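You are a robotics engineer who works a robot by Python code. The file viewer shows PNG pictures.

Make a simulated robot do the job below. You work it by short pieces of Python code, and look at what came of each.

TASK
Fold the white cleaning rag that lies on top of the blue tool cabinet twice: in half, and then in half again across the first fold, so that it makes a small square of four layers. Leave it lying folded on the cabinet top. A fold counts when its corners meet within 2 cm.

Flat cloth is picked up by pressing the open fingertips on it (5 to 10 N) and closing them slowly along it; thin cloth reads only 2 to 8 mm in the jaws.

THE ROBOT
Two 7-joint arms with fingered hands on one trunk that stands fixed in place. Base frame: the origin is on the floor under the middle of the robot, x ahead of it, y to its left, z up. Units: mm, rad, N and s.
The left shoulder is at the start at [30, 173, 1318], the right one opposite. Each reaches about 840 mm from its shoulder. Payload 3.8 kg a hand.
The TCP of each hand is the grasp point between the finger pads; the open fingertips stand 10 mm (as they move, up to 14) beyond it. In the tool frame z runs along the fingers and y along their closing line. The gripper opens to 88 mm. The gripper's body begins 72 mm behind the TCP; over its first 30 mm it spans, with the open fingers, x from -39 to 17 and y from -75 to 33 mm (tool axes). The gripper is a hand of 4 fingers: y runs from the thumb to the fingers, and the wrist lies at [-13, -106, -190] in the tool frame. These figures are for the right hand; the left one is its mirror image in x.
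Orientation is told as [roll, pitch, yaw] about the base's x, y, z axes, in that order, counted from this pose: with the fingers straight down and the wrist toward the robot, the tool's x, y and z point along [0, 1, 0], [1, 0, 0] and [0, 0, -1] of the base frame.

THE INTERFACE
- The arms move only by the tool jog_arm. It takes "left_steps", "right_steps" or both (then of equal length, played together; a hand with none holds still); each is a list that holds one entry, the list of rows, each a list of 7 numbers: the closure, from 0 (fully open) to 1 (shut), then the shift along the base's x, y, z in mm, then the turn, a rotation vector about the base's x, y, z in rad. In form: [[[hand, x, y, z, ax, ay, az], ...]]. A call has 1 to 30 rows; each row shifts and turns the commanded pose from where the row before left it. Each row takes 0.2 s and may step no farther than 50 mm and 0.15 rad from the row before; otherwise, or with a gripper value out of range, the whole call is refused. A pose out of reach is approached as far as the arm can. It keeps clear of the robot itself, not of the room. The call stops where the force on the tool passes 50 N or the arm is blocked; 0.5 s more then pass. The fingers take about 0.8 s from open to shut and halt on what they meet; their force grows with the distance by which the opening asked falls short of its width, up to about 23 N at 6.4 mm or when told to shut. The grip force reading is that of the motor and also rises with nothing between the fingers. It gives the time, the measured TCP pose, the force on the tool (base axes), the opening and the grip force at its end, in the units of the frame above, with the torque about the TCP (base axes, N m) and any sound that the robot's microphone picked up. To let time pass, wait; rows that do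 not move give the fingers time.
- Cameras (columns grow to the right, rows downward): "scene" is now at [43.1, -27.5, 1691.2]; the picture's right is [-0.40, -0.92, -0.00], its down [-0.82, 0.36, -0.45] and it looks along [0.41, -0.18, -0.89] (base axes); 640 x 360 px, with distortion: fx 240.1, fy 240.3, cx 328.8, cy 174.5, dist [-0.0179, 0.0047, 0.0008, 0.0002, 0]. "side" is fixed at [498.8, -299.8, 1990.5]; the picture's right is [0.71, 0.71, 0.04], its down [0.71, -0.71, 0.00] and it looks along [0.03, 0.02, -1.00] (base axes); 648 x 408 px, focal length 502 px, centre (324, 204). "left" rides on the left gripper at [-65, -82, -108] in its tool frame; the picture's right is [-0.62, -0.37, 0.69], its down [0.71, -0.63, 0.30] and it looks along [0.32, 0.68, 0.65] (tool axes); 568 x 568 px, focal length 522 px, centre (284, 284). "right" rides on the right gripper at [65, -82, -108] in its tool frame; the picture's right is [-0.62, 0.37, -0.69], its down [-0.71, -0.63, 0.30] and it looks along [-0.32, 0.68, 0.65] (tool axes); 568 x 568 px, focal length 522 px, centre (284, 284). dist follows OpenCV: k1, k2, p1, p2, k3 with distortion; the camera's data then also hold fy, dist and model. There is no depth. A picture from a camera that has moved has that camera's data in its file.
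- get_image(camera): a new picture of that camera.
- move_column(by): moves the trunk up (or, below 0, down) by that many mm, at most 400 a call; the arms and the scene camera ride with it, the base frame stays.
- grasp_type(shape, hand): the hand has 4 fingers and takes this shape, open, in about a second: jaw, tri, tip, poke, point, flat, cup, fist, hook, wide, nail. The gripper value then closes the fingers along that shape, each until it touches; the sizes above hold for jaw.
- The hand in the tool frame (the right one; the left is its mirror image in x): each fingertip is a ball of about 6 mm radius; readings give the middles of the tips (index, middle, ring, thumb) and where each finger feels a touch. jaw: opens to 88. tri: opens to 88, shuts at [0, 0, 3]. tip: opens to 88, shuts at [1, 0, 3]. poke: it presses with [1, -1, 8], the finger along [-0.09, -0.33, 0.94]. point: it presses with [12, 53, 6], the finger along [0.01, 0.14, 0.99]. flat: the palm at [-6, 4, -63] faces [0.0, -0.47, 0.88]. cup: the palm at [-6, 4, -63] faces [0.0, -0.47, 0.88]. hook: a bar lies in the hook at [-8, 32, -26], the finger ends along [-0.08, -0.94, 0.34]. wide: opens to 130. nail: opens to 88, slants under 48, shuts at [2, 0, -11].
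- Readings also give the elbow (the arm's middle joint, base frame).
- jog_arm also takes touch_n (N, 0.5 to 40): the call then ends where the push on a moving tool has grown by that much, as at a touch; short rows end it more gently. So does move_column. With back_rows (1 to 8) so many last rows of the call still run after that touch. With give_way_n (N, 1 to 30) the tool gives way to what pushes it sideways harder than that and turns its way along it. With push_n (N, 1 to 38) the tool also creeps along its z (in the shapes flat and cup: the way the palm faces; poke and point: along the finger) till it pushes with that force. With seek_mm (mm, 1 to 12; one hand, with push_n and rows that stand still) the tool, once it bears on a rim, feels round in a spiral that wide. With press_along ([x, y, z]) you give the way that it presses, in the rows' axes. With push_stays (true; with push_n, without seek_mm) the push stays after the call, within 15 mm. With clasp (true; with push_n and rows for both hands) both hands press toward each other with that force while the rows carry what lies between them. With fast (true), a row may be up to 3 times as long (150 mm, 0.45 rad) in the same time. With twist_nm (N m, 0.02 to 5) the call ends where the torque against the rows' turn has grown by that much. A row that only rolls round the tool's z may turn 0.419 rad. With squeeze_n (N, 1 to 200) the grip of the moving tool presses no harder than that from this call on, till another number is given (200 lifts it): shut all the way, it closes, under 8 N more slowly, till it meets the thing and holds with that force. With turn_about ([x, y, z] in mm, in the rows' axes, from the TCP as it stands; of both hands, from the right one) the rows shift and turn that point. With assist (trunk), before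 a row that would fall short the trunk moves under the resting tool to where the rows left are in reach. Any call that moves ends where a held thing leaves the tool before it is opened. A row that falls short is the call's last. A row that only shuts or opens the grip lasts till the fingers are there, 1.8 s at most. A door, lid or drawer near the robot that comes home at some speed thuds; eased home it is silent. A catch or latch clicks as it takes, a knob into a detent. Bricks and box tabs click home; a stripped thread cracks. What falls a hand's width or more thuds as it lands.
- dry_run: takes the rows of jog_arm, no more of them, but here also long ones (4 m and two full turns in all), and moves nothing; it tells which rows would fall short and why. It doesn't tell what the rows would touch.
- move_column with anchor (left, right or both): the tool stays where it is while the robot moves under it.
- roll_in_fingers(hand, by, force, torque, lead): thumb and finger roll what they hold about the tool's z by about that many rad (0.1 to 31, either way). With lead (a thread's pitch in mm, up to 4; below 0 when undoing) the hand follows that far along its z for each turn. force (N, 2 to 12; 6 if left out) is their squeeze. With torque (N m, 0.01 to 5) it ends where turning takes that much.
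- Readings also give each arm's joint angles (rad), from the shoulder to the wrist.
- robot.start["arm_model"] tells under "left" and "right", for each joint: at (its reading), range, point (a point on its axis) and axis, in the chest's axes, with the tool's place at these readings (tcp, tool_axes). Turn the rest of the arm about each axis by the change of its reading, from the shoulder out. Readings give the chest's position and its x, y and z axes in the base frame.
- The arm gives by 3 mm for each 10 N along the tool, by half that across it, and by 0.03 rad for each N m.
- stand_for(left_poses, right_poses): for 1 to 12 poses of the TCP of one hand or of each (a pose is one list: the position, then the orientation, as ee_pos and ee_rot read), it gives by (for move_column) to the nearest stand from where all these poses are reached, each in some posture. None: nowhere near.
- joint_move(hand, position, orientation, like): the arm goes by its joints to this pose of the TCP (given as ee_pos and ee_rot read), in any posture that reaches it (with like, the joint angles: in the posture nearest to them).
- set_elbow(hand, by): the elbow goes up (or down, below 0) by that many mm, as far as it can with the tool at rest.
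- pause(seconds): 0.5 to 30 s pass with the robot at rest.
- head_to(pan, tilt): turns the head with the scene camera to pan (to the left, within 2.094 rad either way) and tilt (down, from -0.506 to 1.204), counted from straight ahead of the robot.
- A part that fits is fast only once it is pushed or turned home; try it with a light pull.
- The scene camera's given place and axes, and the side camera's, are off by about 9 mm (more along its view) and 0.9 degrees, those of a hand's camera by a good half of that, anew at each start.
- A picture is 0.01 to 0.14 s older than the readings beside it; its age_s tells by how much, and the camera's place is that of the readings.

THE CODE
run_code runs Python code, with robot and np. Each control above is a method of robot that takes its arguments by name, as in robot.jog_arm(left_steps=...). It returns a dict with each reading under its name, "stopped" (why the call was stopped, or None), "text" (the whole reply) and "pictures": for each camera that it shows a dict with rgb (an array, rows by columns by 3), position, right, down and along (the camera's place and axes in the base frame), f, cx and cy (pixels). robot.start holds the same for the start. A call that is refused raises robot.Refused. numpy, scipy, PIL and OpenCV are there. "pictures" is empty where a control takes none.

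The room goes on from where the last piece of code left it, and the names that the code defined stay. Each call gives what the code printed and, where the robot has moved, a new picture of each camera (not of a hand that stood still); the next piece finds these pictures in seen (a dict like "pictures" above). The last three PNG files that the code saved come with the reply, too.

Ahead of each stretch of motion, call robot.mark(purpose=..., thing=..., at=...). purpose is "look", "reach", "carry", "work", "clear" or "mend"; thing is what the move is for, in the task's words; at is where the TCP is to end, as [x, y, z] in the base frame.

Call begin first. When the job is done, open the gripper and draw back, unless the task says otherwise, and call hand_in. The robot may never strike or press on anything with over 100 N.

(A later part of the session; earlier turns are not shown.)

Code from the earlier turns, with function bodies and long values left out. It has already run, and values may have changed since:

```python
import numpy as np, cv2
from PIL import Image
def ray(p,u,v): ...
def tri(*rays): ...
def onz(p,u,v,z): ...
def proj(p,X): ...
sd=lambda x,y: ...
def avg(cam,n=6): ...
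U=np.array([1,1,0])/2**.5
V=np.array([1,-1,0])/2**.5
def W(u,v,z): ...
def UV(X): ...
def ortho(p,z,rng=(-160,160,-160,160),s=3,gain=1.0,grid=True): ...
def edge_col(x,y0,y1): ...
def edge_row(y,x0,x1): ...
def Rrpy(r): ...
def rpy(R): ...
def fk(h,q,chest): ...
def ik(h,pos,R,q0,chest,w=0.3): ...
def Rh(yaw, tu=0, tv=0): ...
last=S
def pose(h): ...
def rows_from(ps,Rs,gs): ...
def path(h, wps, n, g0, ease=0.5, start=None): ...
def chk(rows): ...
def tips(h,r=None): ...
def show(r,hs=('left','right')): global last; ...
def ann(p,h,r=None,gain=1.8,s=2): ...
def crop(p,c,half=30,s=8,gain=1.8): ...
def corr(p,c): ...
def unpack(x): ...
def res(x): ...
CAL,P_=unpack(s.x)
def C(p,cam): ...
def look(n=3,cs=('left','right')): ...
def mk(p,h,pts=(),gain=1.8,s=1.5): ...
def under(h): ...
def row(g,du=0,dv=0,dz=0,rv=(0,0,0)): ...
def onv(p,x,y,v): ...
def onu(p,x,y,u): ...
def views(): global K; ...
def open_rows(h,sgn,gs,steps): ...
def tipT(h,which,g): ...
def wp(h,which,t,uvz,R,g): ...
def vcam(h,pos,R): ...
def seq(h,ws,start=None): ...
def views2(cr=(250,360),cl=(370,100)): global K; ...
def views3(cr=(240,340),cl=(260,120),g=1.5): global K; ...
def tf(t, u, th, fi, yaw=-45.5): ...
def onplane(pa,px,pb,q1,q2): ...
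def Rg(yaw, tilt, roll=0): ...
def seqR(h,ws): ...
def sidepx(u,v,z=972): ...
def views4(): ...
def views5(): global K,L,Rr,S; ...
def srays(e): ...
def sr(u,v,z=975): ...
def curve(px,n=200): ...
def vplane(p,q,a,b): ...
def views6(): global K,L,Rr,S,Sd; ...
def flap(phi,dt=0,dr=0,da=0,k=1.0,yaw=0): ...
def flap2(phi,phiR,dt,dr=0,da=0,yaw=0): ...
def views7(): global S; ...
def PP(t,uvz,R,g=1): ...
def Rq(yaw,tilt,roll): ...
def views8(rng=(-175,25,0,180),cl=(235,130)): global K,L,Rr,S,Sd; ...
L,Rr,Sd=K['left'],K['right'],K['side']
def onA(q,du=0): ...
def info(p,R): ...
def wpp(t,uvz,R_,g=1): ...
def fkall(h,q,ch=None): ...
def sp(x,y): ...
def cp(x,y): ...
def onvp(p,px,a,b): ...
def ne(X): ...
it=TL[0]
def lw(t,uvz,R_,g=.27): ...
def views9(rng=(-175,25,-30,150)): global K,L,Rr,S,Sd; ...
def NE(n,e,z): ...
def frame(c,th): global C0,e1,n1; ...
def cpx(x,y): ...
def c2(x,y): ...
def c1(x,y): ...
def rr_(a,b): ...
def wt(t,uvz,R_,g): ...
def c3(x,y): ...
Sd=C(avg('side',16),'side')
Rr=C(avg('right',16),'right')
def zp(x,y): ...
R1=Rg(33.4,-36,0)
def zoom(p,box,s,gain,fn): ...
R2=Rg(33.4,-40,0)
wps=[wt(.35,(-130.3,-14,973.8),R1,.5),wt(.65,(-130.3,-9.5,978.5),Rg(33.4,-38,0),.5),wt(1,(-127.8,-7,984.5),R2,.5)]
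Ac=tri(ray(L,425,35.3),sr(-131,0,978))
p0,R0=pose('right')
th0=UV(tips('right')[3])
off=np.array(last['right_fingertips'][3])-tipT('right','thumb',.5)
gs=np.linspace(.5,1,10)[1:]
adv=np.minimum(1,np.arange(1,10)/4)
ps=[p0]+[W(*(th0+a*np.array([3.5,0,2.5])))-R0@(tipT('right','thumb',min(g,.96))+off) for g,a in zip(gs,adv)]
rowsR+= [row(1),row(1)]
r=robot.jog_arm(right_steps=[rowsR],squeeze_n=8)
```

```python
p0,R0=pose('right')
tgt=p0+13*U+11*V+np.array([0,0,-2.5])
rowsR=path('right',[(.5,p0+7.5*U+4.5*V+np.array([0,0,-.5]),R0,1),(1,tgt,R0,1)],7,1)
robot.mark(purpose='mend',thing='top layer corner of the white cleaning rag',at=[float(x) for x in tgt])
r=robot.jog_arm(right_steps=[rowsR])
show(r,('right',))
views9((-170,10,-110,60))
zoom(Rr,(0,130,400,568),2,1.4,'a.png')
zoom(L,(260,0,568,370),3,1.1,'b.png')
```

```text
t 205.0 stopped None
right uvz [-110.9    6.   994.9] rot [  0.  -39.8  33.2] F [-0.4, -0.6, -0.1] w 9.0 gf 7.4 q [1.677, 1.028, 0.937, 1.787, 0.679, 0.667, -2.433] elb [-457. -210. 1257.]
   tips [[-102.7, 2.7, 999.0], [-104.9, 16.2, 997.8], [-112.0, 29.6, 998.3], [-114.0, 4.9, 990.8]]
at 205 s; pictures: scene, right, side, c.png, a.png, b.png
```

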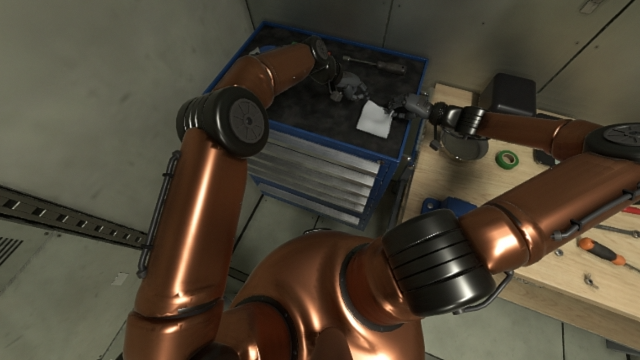

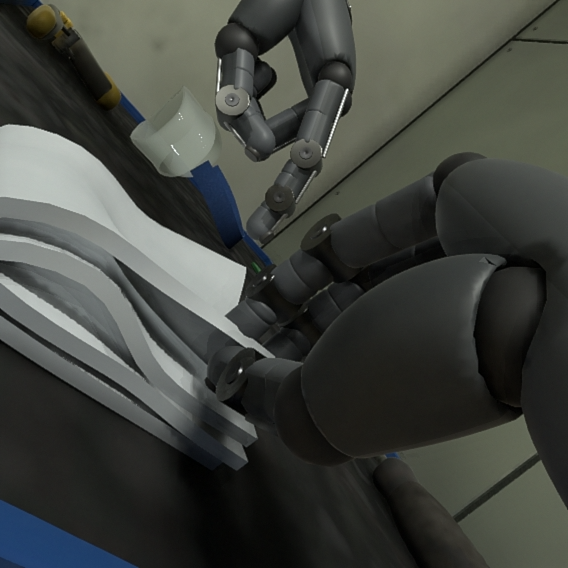

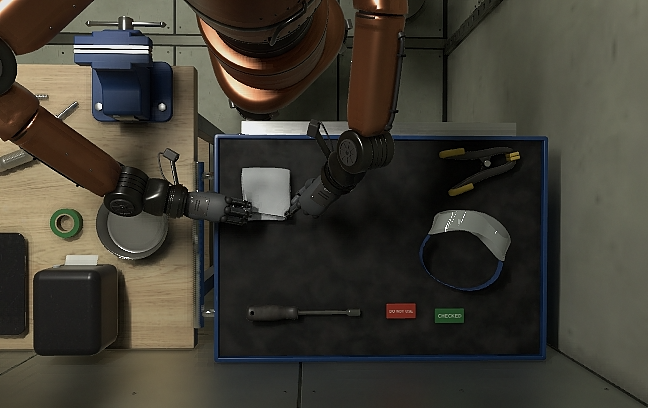

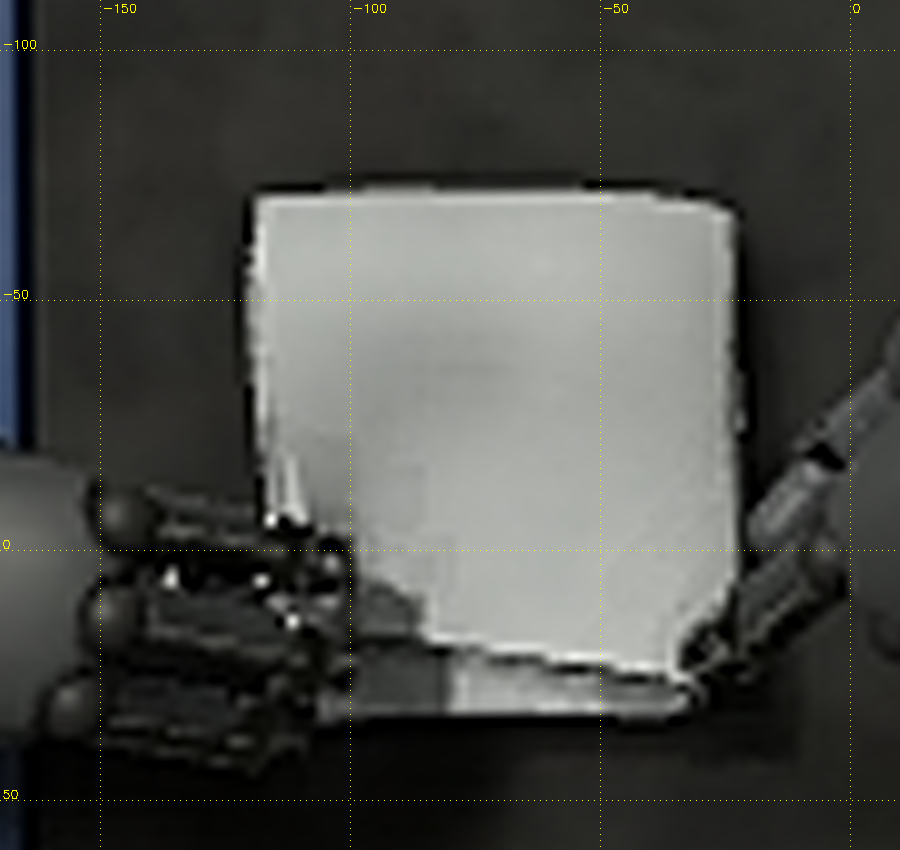

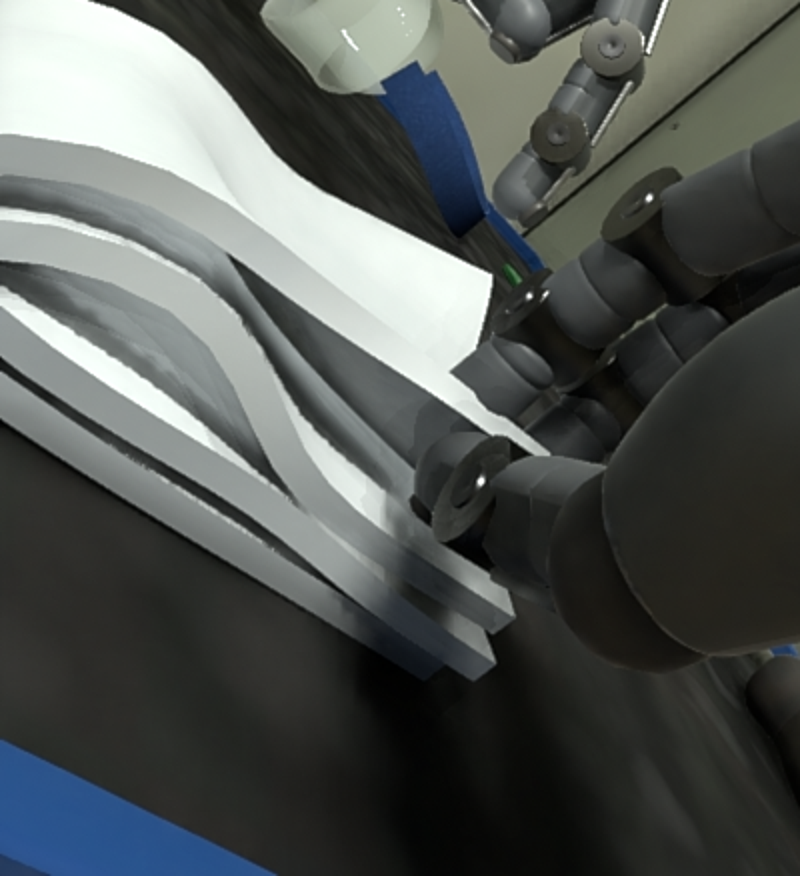

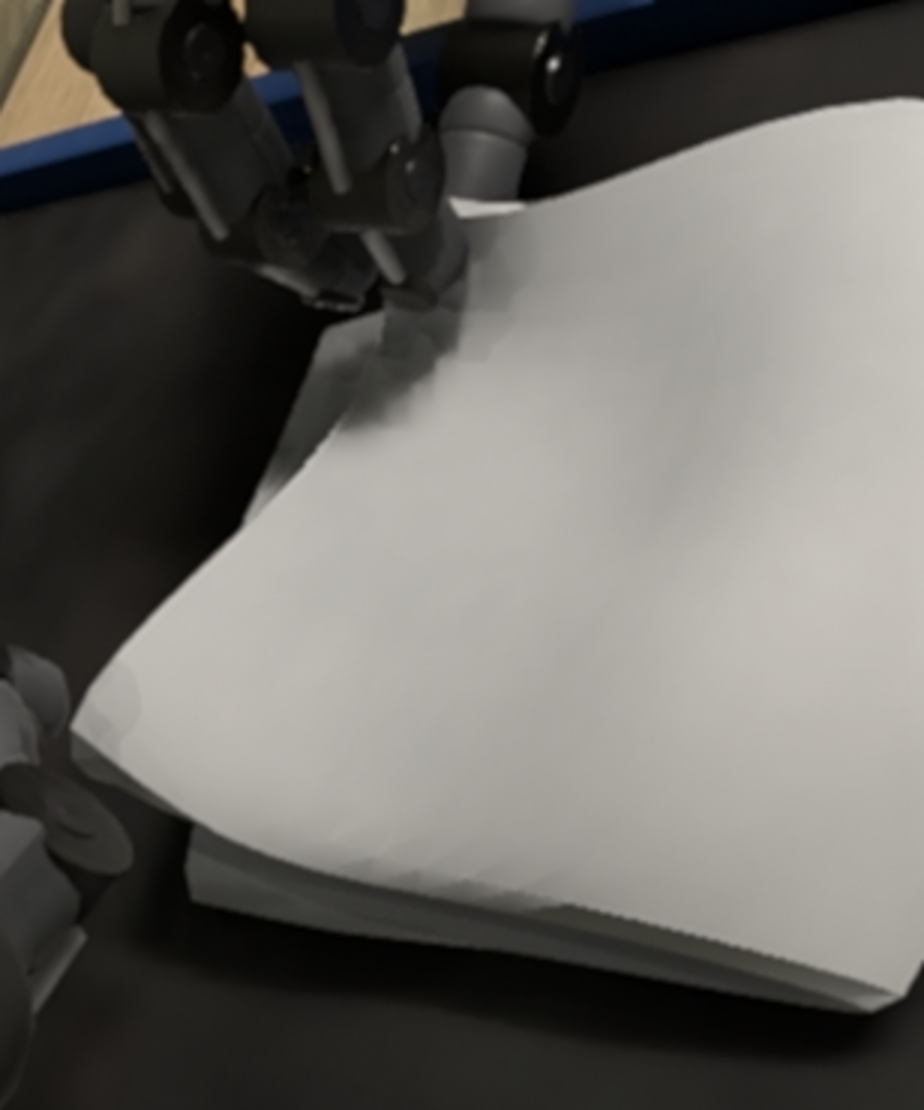

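```python
zoom(Rr,(150,340,330,500),6,1.9,'a.png')
zoom(L,(330,30,480,190),6,1.5,'b.png')
def z2(x,y): return (x/2,130+y/2)
def z3(x,y): return (260+x/3,y/3)
print('C',UV(onz(Rr,*z2(428,681),965.5)).round(1),'D',UV(onz(Rr,*z2(496,663),974.5)).round(1))
X=tri(ray(Rr,*z2(515,613)),ray(L,*z3(326,328))); print('B',UV(X[0]).round(1),X[1])
X=tri(ray(Rr,*z2(492,275)),ray(L,*z3(70,728))); print('UF',UV(X[0]).round(1),X[1])
print('LF',UV(onz(L,*z3(186,862),973)).round(1),UV(onz(L,*z3(190,900),967)).round(1))
print('lower crease',[UV(onz(L,*z3(*p),967)).round(1).tolist() for p in [(320,930),(480,950),(660,980),(870,1012)]])
print(last['left_fingertips'],[UV(t).round(1).tolist() for t in tips('left')])
Image.fromarray(ortho(Sd,975,rng=(-140,10,-90,60),s=6,gain=1.3)).save('c.png')
```

```text
C [-111.3   29.5  965.5] D [-112.1   34.2  974.5]
B [-108.3   31.8  980.4] [0.6, 0.6]
UF [ -30.9   25.2 1002.6] [0.6, 0.6]
LF [-24.7  24.5 973. ] [-21.   26.6 967. ]
lower crease [[-20.7, 3.4, 967.0], [-22.4, -20.0, 967.0], [-23.1, -42.5, 967.0], [-24.2, -64.4, 967.0]]
[[-11.7, 52.3, -0.7], [8.2, -6.1, -47.9], [21.4, -8.8, -53.5], [-15.2, 26.4, -21.8]] [[-26.0, 18.8, 1019.3], [28.5, -15.9, 1062.5], [41.4, -10.4, 1066.4], [-11.9, -3.5, 1040.1]]
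at 205 s; pictures: a.png, b.png, c.png
```

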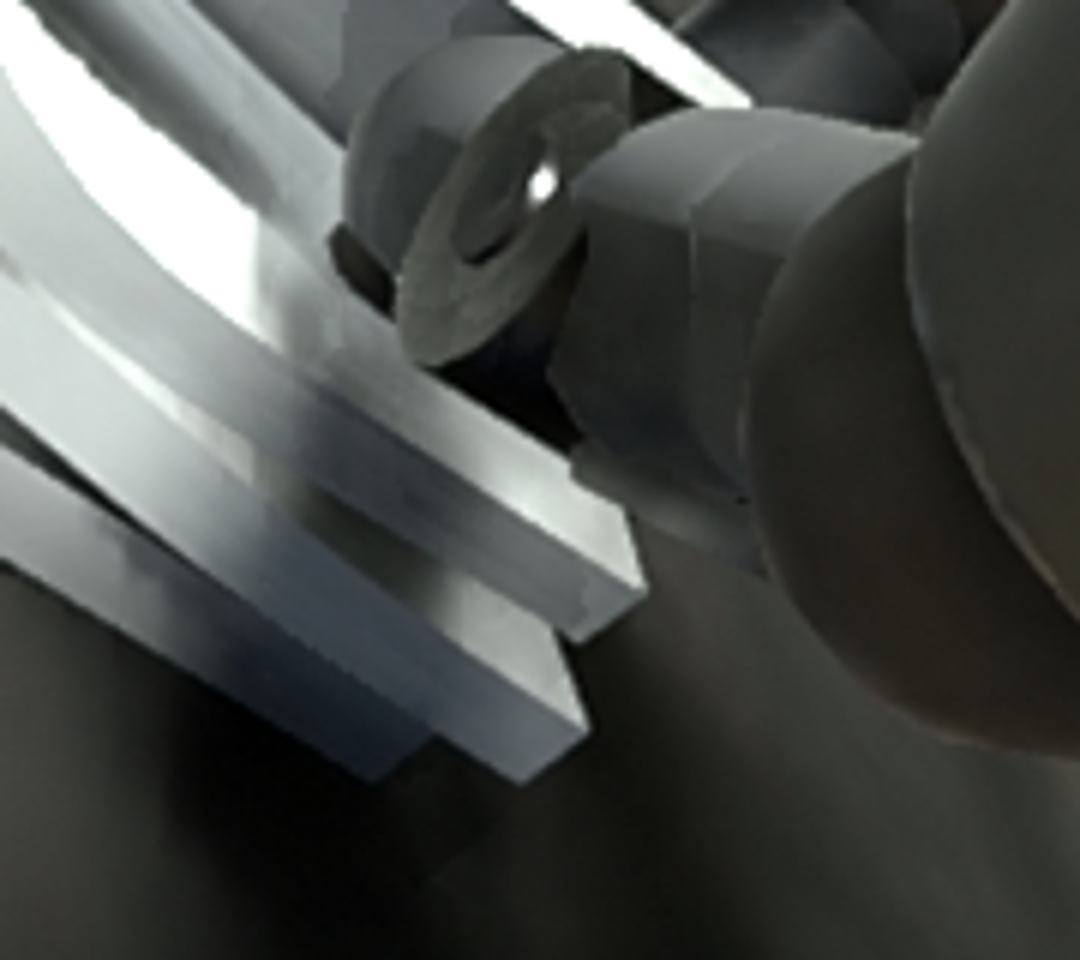

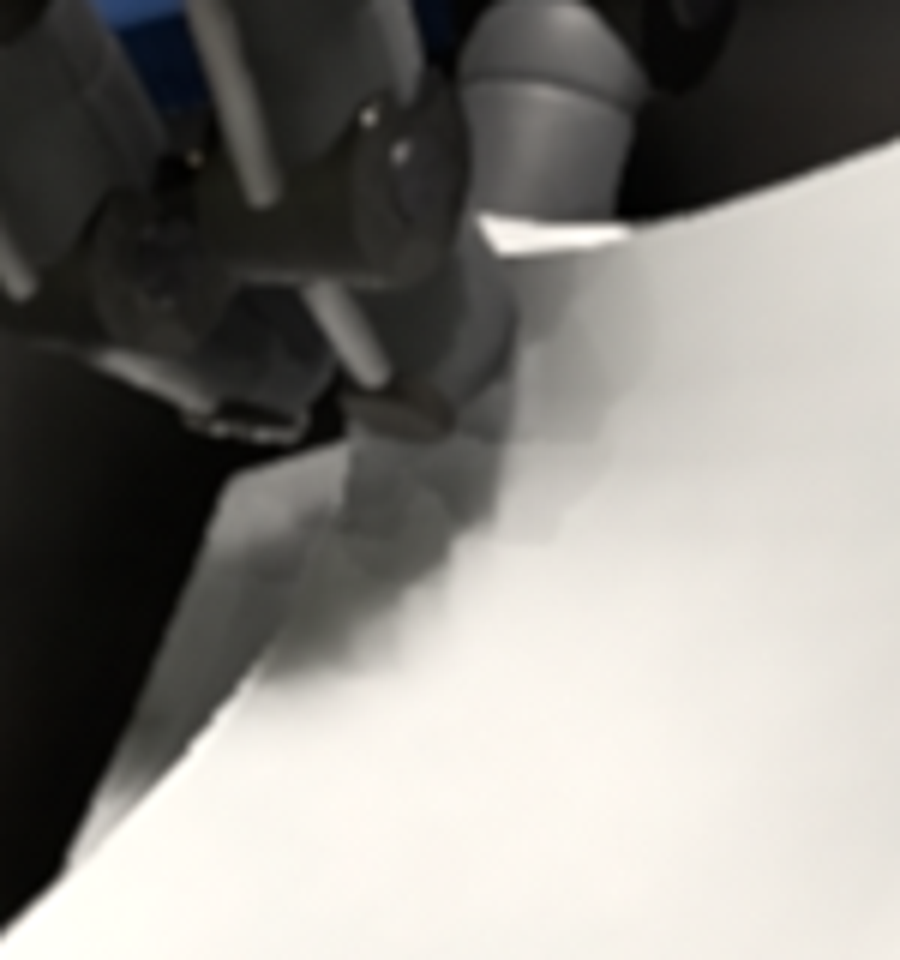

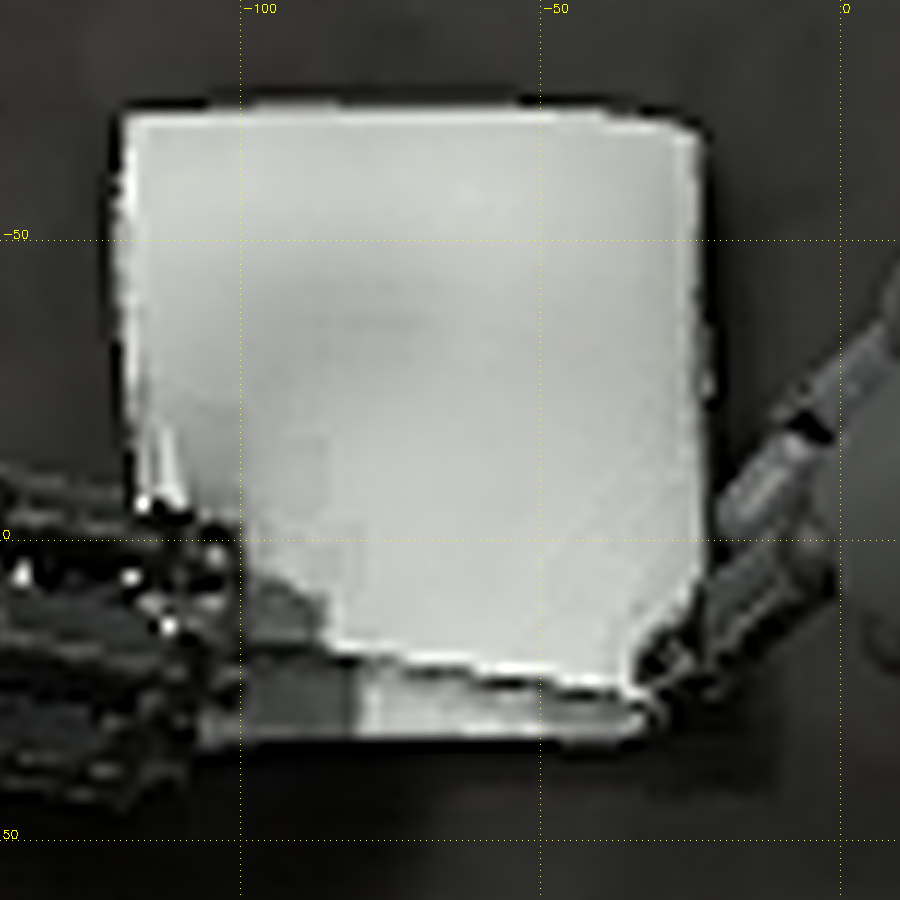

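```python
fd=np.array([-.01,.14,.99])
def lean(R_): d=-(R_@fd); return np.round(np.degrees(np.arctan2([d@U,d@V],d[2])),1)
pl,Rl=pose('left'); print('now',lean(Rl),it,last['left_fingertips'][0])
for a in [(-79,-1,-7),(-79,-12,-15),(-79,-12,-20),(-85,-12,-15),(-79,-12,15),(-85,-15,-18)]:
    R_=Rg(*a); w=lw(1,(-20.5,19,979),R_)
    th=UV(w[1]+R_@np.array(last['left_fingertips'][3])); wr=UV(w[1]+R_@np.array([13,-106,-190]))
    rows=path('left',[w],6,.27)
    print(a,lean(R_),'thumb',th.round(0),'wrist',wr.round(0),robot.dry_run(left_steps=[rows])['text'].split('\n')[0])
```

```text
now [11.4 -3.6] [-11.6  54.3  -0.4] [-11.7, 52.3, -0.7]
(-79, -1, -7) [11.3 -3.3] thumb [  -5.   -5. 1000.] wrist [ 110.  -90. 1161.] every row is in reach
(-79, -12, -15) [24.3 -8.1] thumb [ -1.  -6. 994.] wrist [ 148. -101. 1119.] every row is in reach
(-79, -12, -20) [28.3 -5.1] thumb [  1.  -5. 994.] wrist [ 160.  -91. 1112.] every row is in reach
(-85, -12, -15) [24.9 -5.4] thumb [  2.  -4. 994.] wrist [ 160.  -82. 1119.] every row is in reach
(-79, -12, 15) [ -1.  -24.6] thumb [-10. -12. 993.] wrist [  68. -158. 1131.] every row is in reach
(-85, -15, -18) [29.1 -5.7] thumb [  3.  -4. 993.] wrist [ 171.  -81. 1104.] every row is in reach
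at 205 s; pictures: scene, side
```

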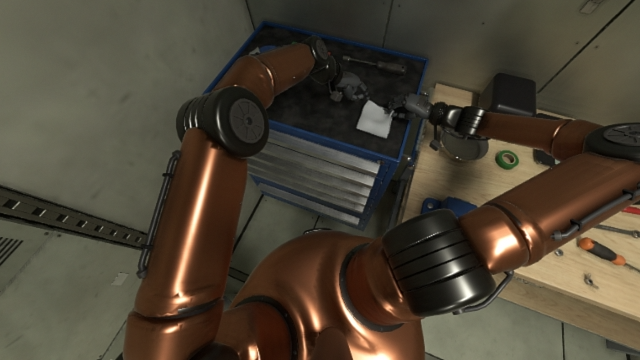

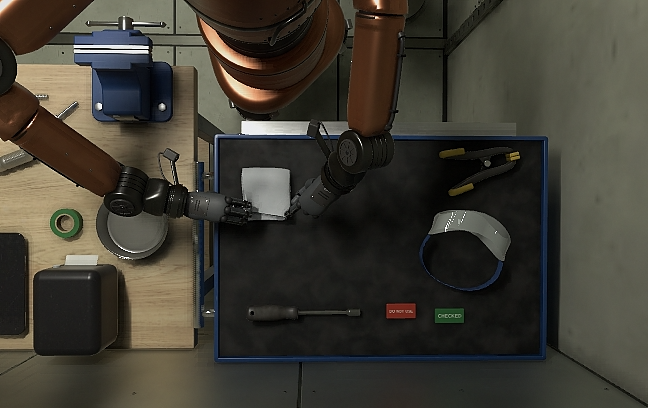

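```python
it=np.array(last['left_fingertips'][0],float)
RL=Rg(-79,-12,-16)
wl=[lw(.5,(-15,18.5,1005),Rg(-79,-7,-12)),lw(1,(-19.5,18.5,986),RL)]
rowsL=path('left',wl,8,.27); print(chk(rowsL))
robot.mark(purpose='reach',thing='lower folded corner of the white cleaning rag',at=[float(x) for x in wl[-1][1]])
r=robot.jog_arm(left_steps=[rowsL])
show(r)
views9((-140,30,-90,60))
zoom(L,(200,0,568,400),2,1.2,'b.png')
```

```text
(np.float64(7.3), np.float64(0.042))
t 206.9 stopped None
left uvz [ 15.5 -20.4 970.2] rot [-15.6 -11.8 -78.7] F [-0.3, 0.5, 0.2] w 0.0 gf 0.0 q [-0.346, 1.552, 0.372, 0.796, 0.248, 0.693, -1.147] elb [ 143. -380. 1233.]
   tips [[-21.7, 15.3, 984.6], [41.1, -21.3, 1011.9], [54.6, -15.9, 1013.2], [-3.3, -8.1, 1000.2]]
right uvz [-111.     5.9  994.9] rot [  0.  -39.8  33.2] F [-0.4, -0.5, -0.3] w 9.0 gf 8.1 q [1.679, 1.028, 0.937, 1.789, 0.679, 0.667, -2.433] elb [-457. -210. 1257.]
   tips [[-102.8, 2.7, 999.0], [-105.0, 16.1, 997.8], [-112.1, 29.5, 998.3], [-114.1, 4.8, 990.8]]
at 207 s; pictures: scene, left, side, a.png, c.png, b.png
```

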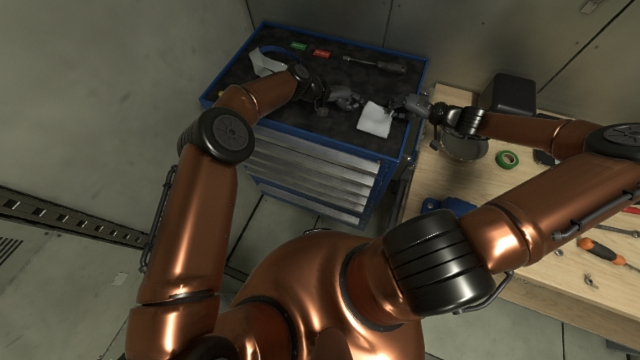

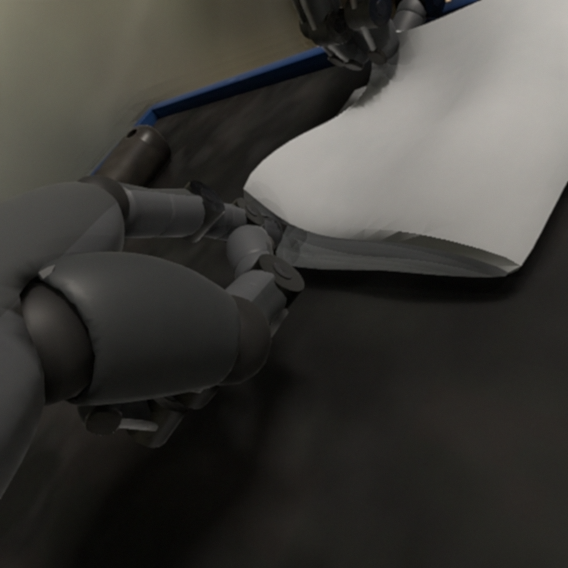

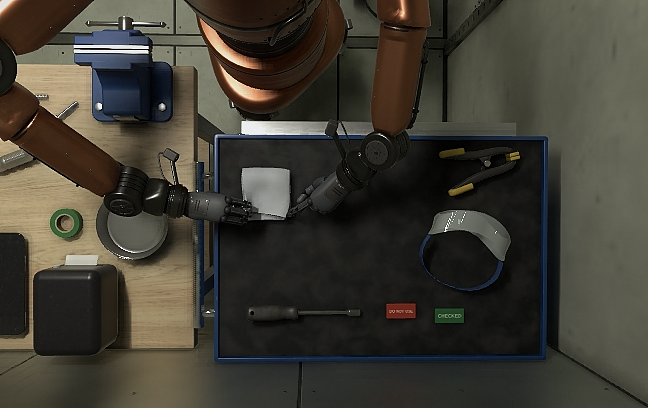

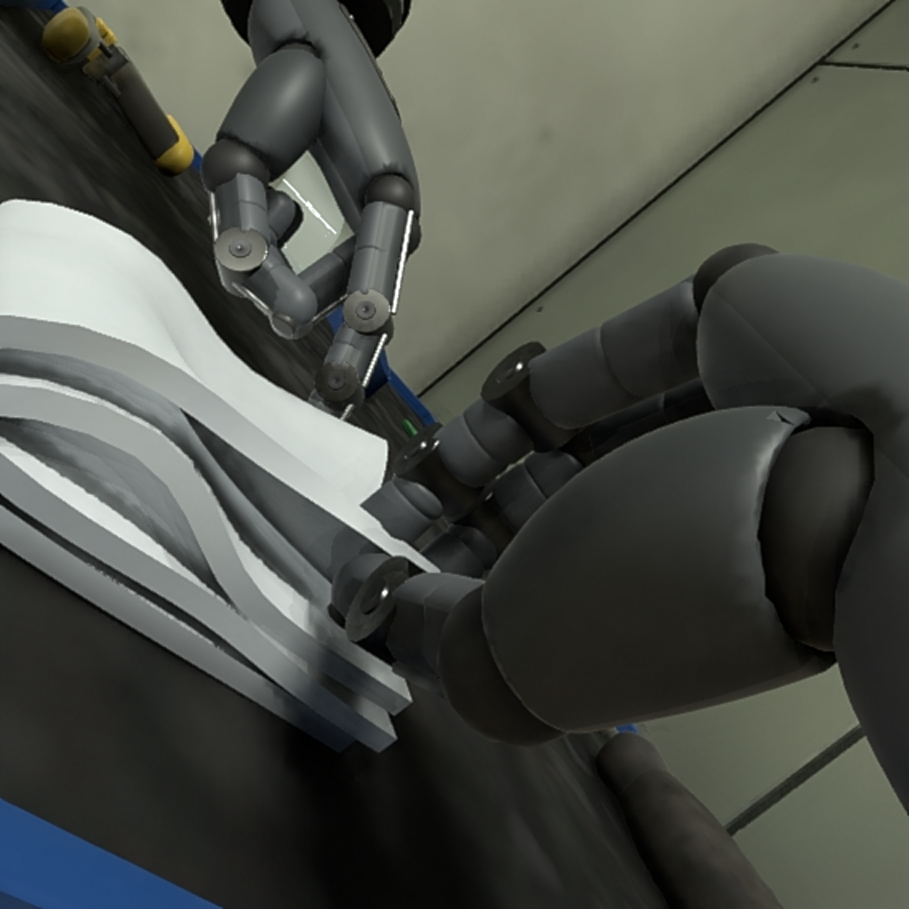

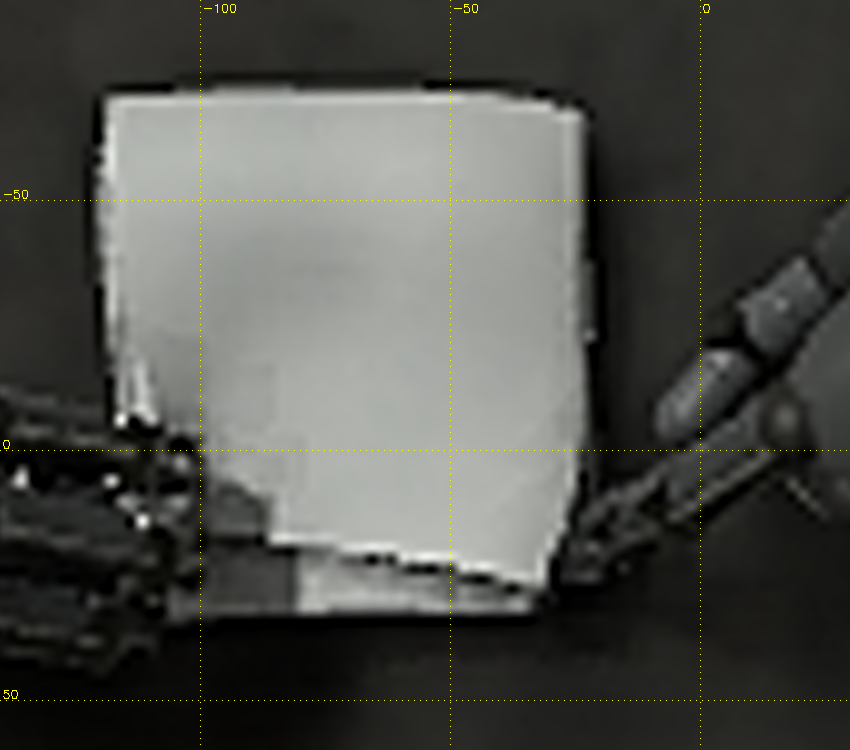

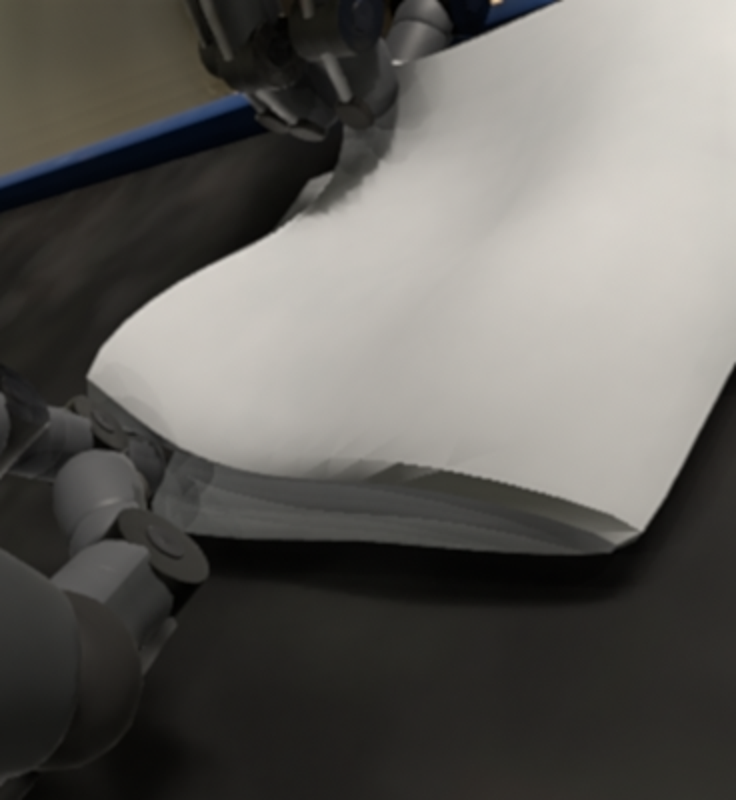

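```python
robot.mark(purpose='work',thing='hold the lower half of the white cleaning rag',at=[float(x) for x in pose('left')[0]+np.array([0,0,-7])])
r=robot.jog_arm(left_steps=[[row(.27,.8,2.2,-1),row(.27,.2,1.0,-2)]])
show(r,('left',))
r=robot.jog_arm(left_steps=[[row(.27)]*5],push_n=2.5,press_along=[0,0,-1],push_stays=True)
show(r,('left',)); print(r['text'][:300])
views9((-140,30,-90,60))
zoom(L,(200,0,568,400),2,1.2,'b.png')
```

```text
t 207.7 stopped None
left uvz [ 16.8 -17.6 968.4] rot [-15.6 -11.8 -78.7] F [0.5, -0.2, 0.2] w 0.0 gf 0.1 q [-0.353, 1.574, 0.368, 0.757, 0.246, 0.71, -1.145] elb [ 139. -378. 1226.]
   tips [[-20.4, 18.2, 982.8], [42.4, -18.5, 1010.1], [55.9, -13.1, 1011.4], [-2.0, -5.2, 998.4]]
t 209.1 stopped None
left uvz [ 18.5 -16.9 962. ] rot [-15.6 -11.8 -78.7] F [-0.5, 0.3, 0.5] w 0.0 gf 0.1 q [-0.351, 1.59, 0.37, 0.742, 0.246, 0.712, -1.15] elb [ 140. -376. 1222.]
   tips [[-18.7, 18.9, 976.4], [44.1, -17.8, 1003.7], [57.6, -12.4, 1005.0], [-0.3, -4.5, 992.0]]
time: 209.1
left_ee_pos: [498.1, -295.0, 962.0]
left_ee_rot: [-0.273, -0.206, -1.374]
left_ft_force: [-0.5, 0.3, 0.5]
left_mean force: [0.0, 0.1, 0.07]
left_still pressing with: 2.5
left_wrist_torque: [0.01, 0.02, -0.01]
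left_grip_width: 0.0
left_grasp_force: 0.1
left_shape: point
left_fingertips: [
at 209 s; pictures: scene, left, side, a.png, c.png, b.png
```

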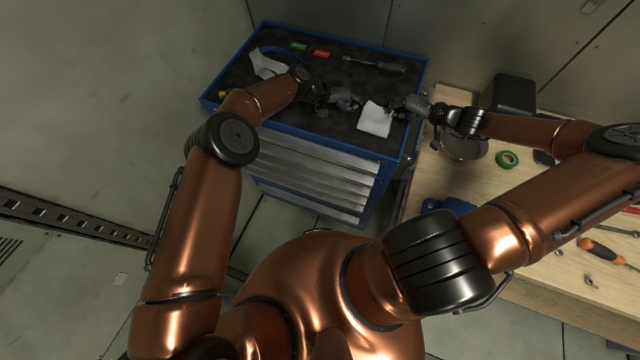

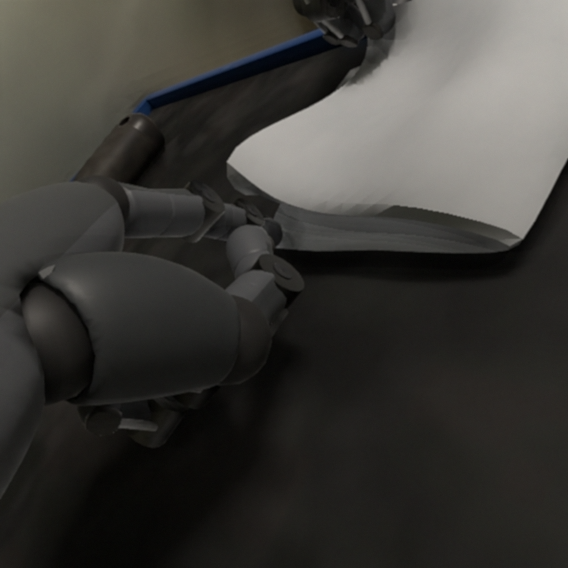

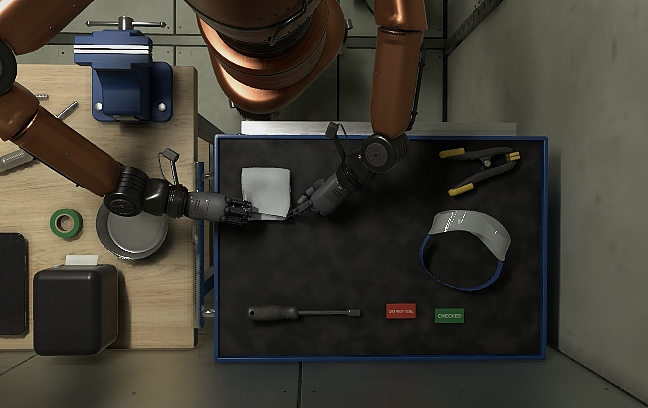

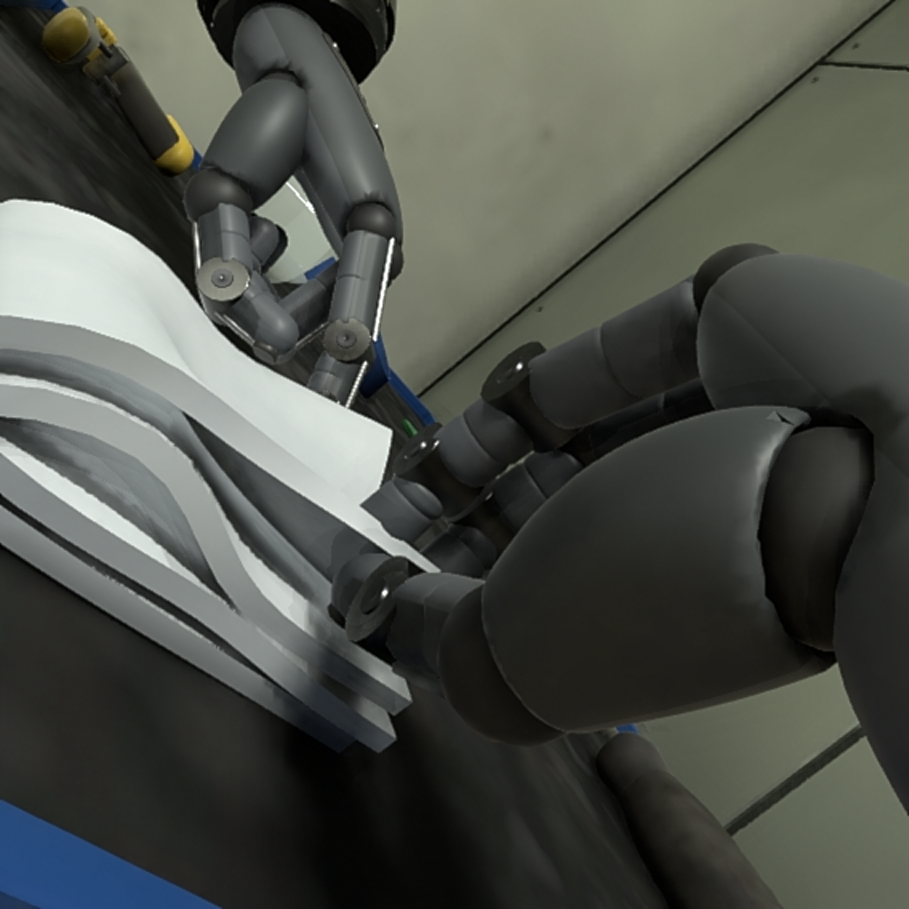

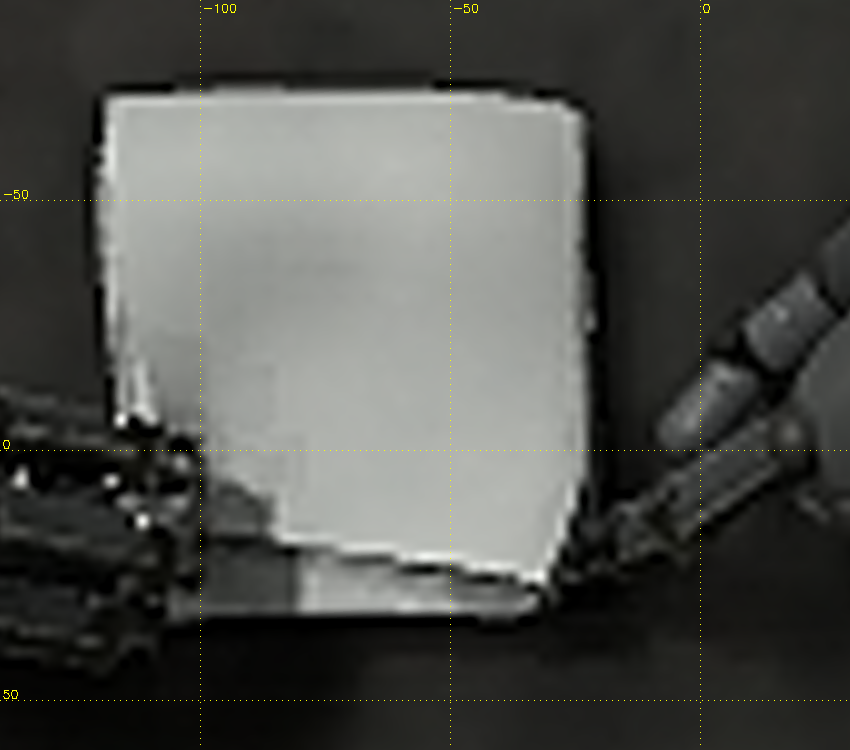

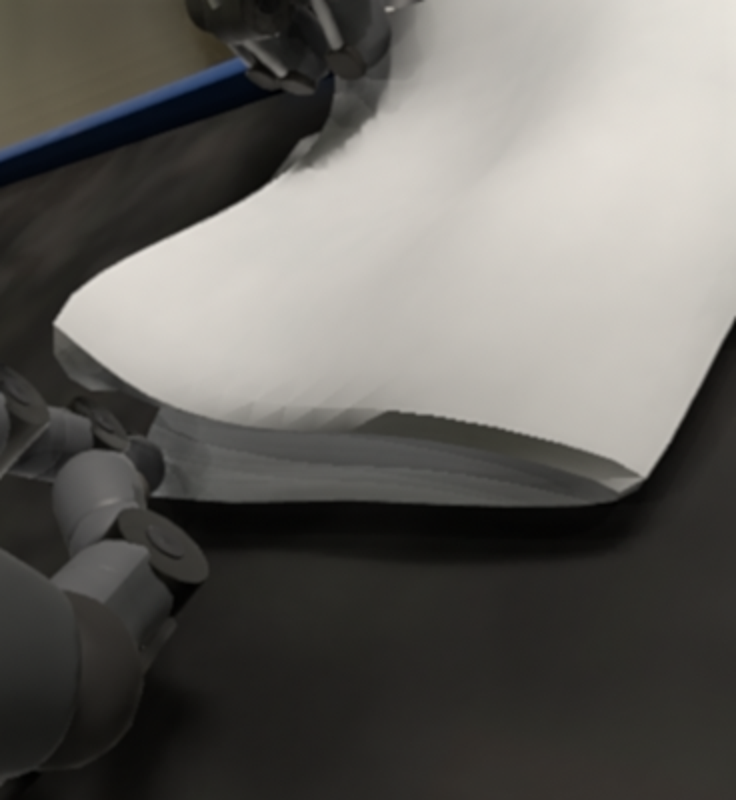

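```python
p0,R0=pose('right')
tgt=p0+9*U+6*V
rowsR=path('right',[(.5,p0+5*U+2*V,R0,1),(1,tgt,R0,1)],7,1)
robot.mark(purpose='mend',thing='top layer corner of the white cleaning rag',at=[float(x) for x in tgt])
r=robot.jog_arm(right_steps=[rowsR])
show(r)
views9((-140,30,-90,60))
zoom(Rr,(0,100,400,568),2,1.4,'a.png')
zoom(L,(200,0,568,400),2,1.2,'b.png')
```

```text
t 210.7 stopped None
left uvz [ 16.4 -17.3 958.9] rot [-15.7 -11.8 -78.8] F [0.4, 0.6, 2.2] w 0.0 gf 0.0 q [-0.347, 1.599, 0.374, 0.737, 0.246, 0.71, -1.157] elb [ 139. -377. 1219.]
   tips [[-21.3, 18.7, 972.9], [42.1, -18.1, 1000.6], [55.5, -12.7, 1001.8], [-2.4, -4.9, 988.9]]
right uvz [-102.7   11.   992.9] rot [  0.  -39.8  33.2] F [0.2, -0.5, 0.1] w 9.0 gf 8.8 q [1.651, 1.038, 0.937, 1.77, 0.681, 0.654, -2.424] elb [-453. -203. 1252.]
   tips [[-94.4, 7.8, 997.0], [-96.6, 21.2, 995.8], [-103.7, 34.6, 996.3], [-105.7, 9.9, 988.8]]
at 211 s; pictures: scene, right, left, side, c.png, a.png, b.png
```

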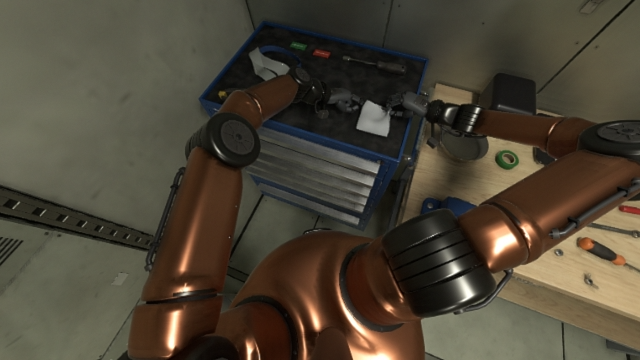

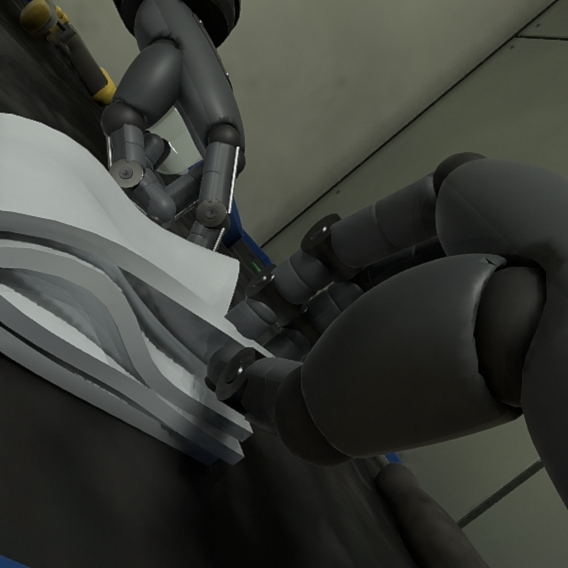

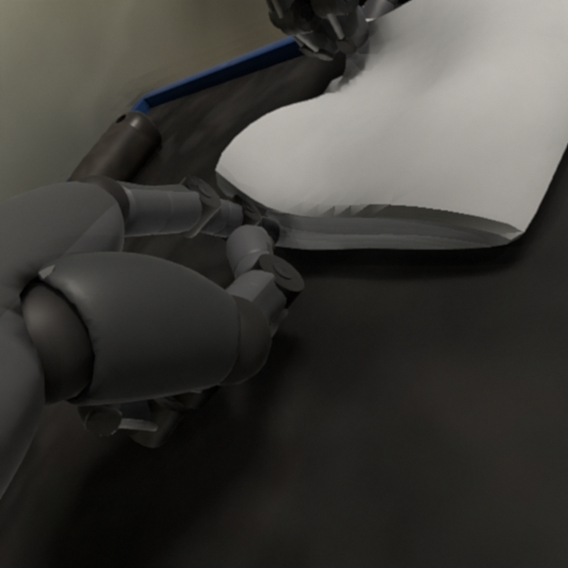

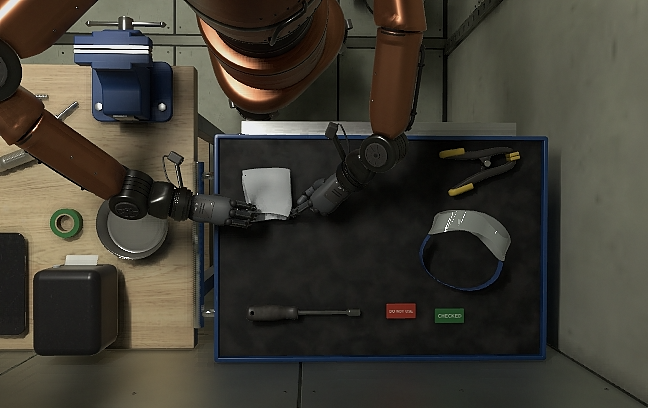

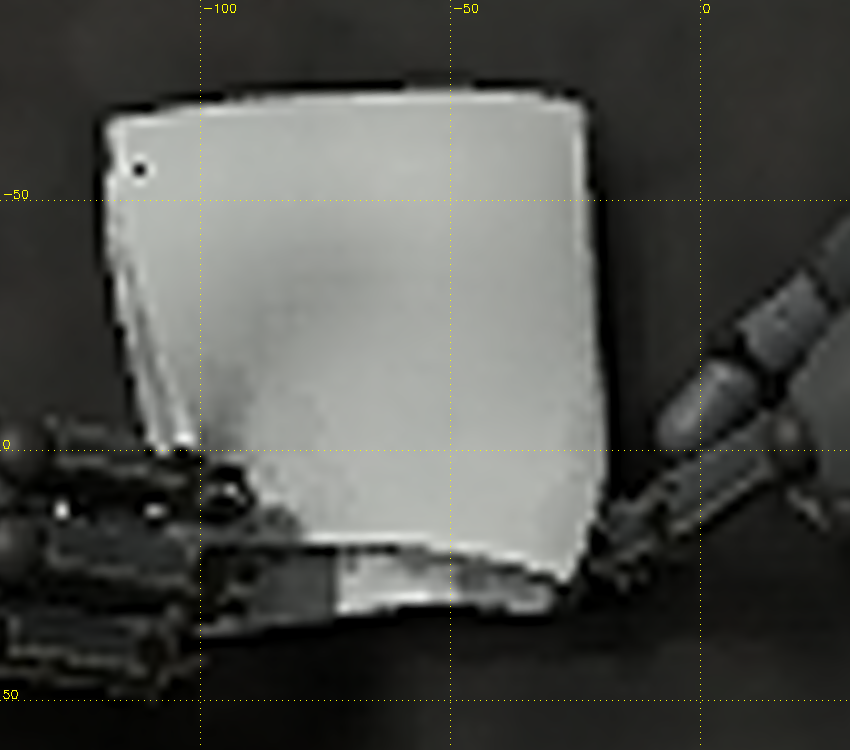

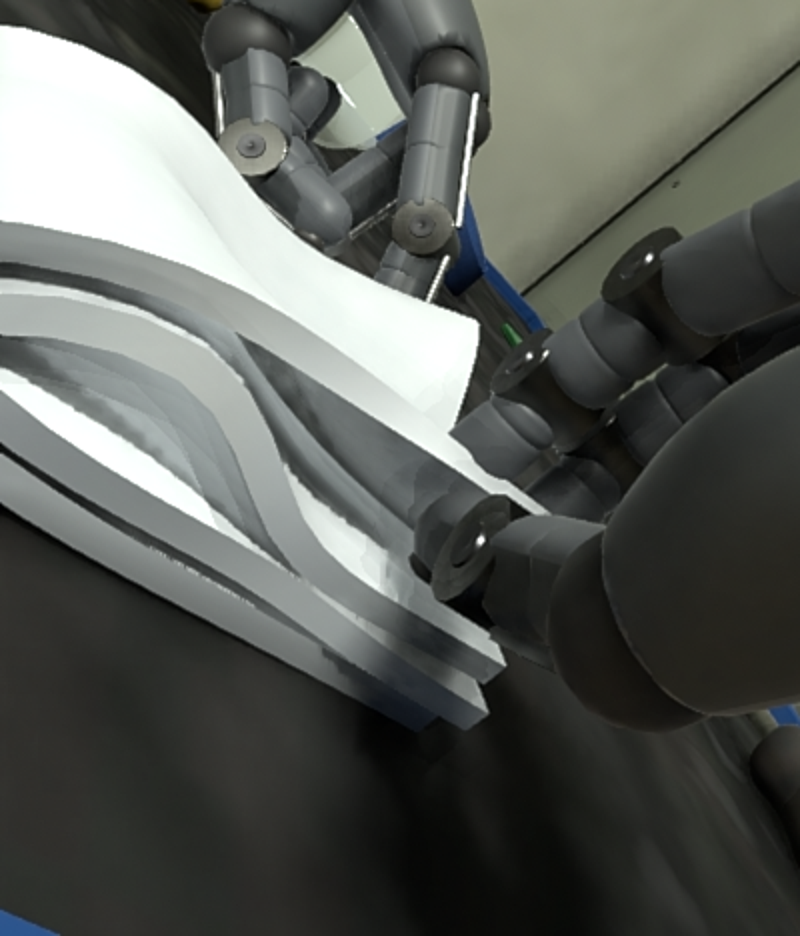

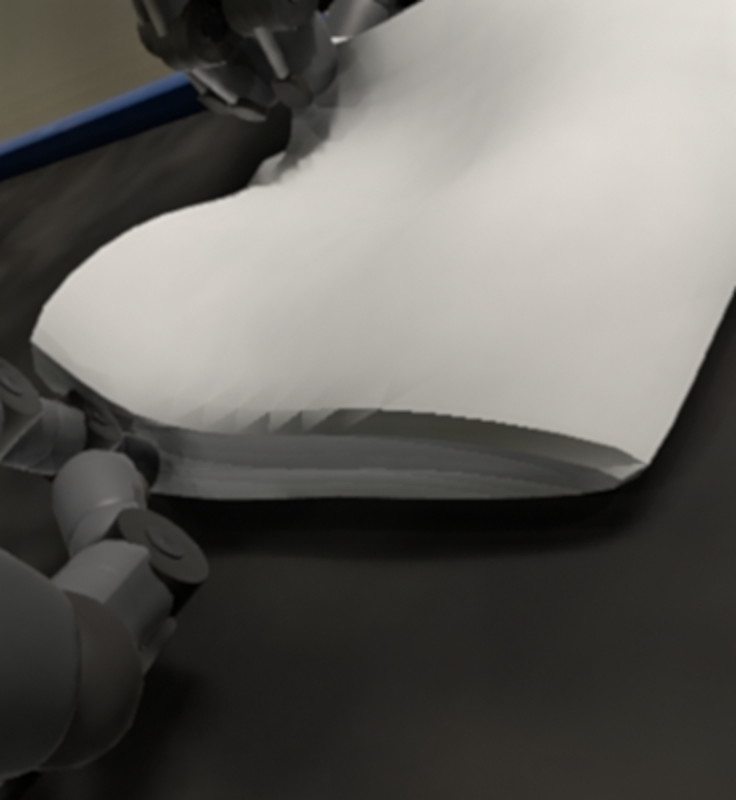

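```python
def z2(x,y): return (x/2,100+y/2)
print('C',UV(onz(Rr,*z2(420,732),965.5)).round(1),'D',UV(onz(Rr,*z2(488,712),974.5)).round(1),'B',UV(onz(Rr,*z2(505,665),980.4)).round(1))
print('UF',UV(tri(ray(Rr,*z2(478,322)),ray(L,200+32/2,342/2))[0]).round(1))
zoom(Rr,(120,290,300,480),6,1.9,'a.png')
S=C(avg('scene',8),'scene') if 'scene' in CAL else avg('scene',8)
zoom(S,(345,85,425,145),14,1.3,'b.png')
```

```text
C [-106.    29.5  965.5] D [-106.9   33.7  974.5] B [-104.1   31.2  980.4]
UF [ -25.3   24.5 1000.1]
at 211 s; pictures: a.png, b.png
```

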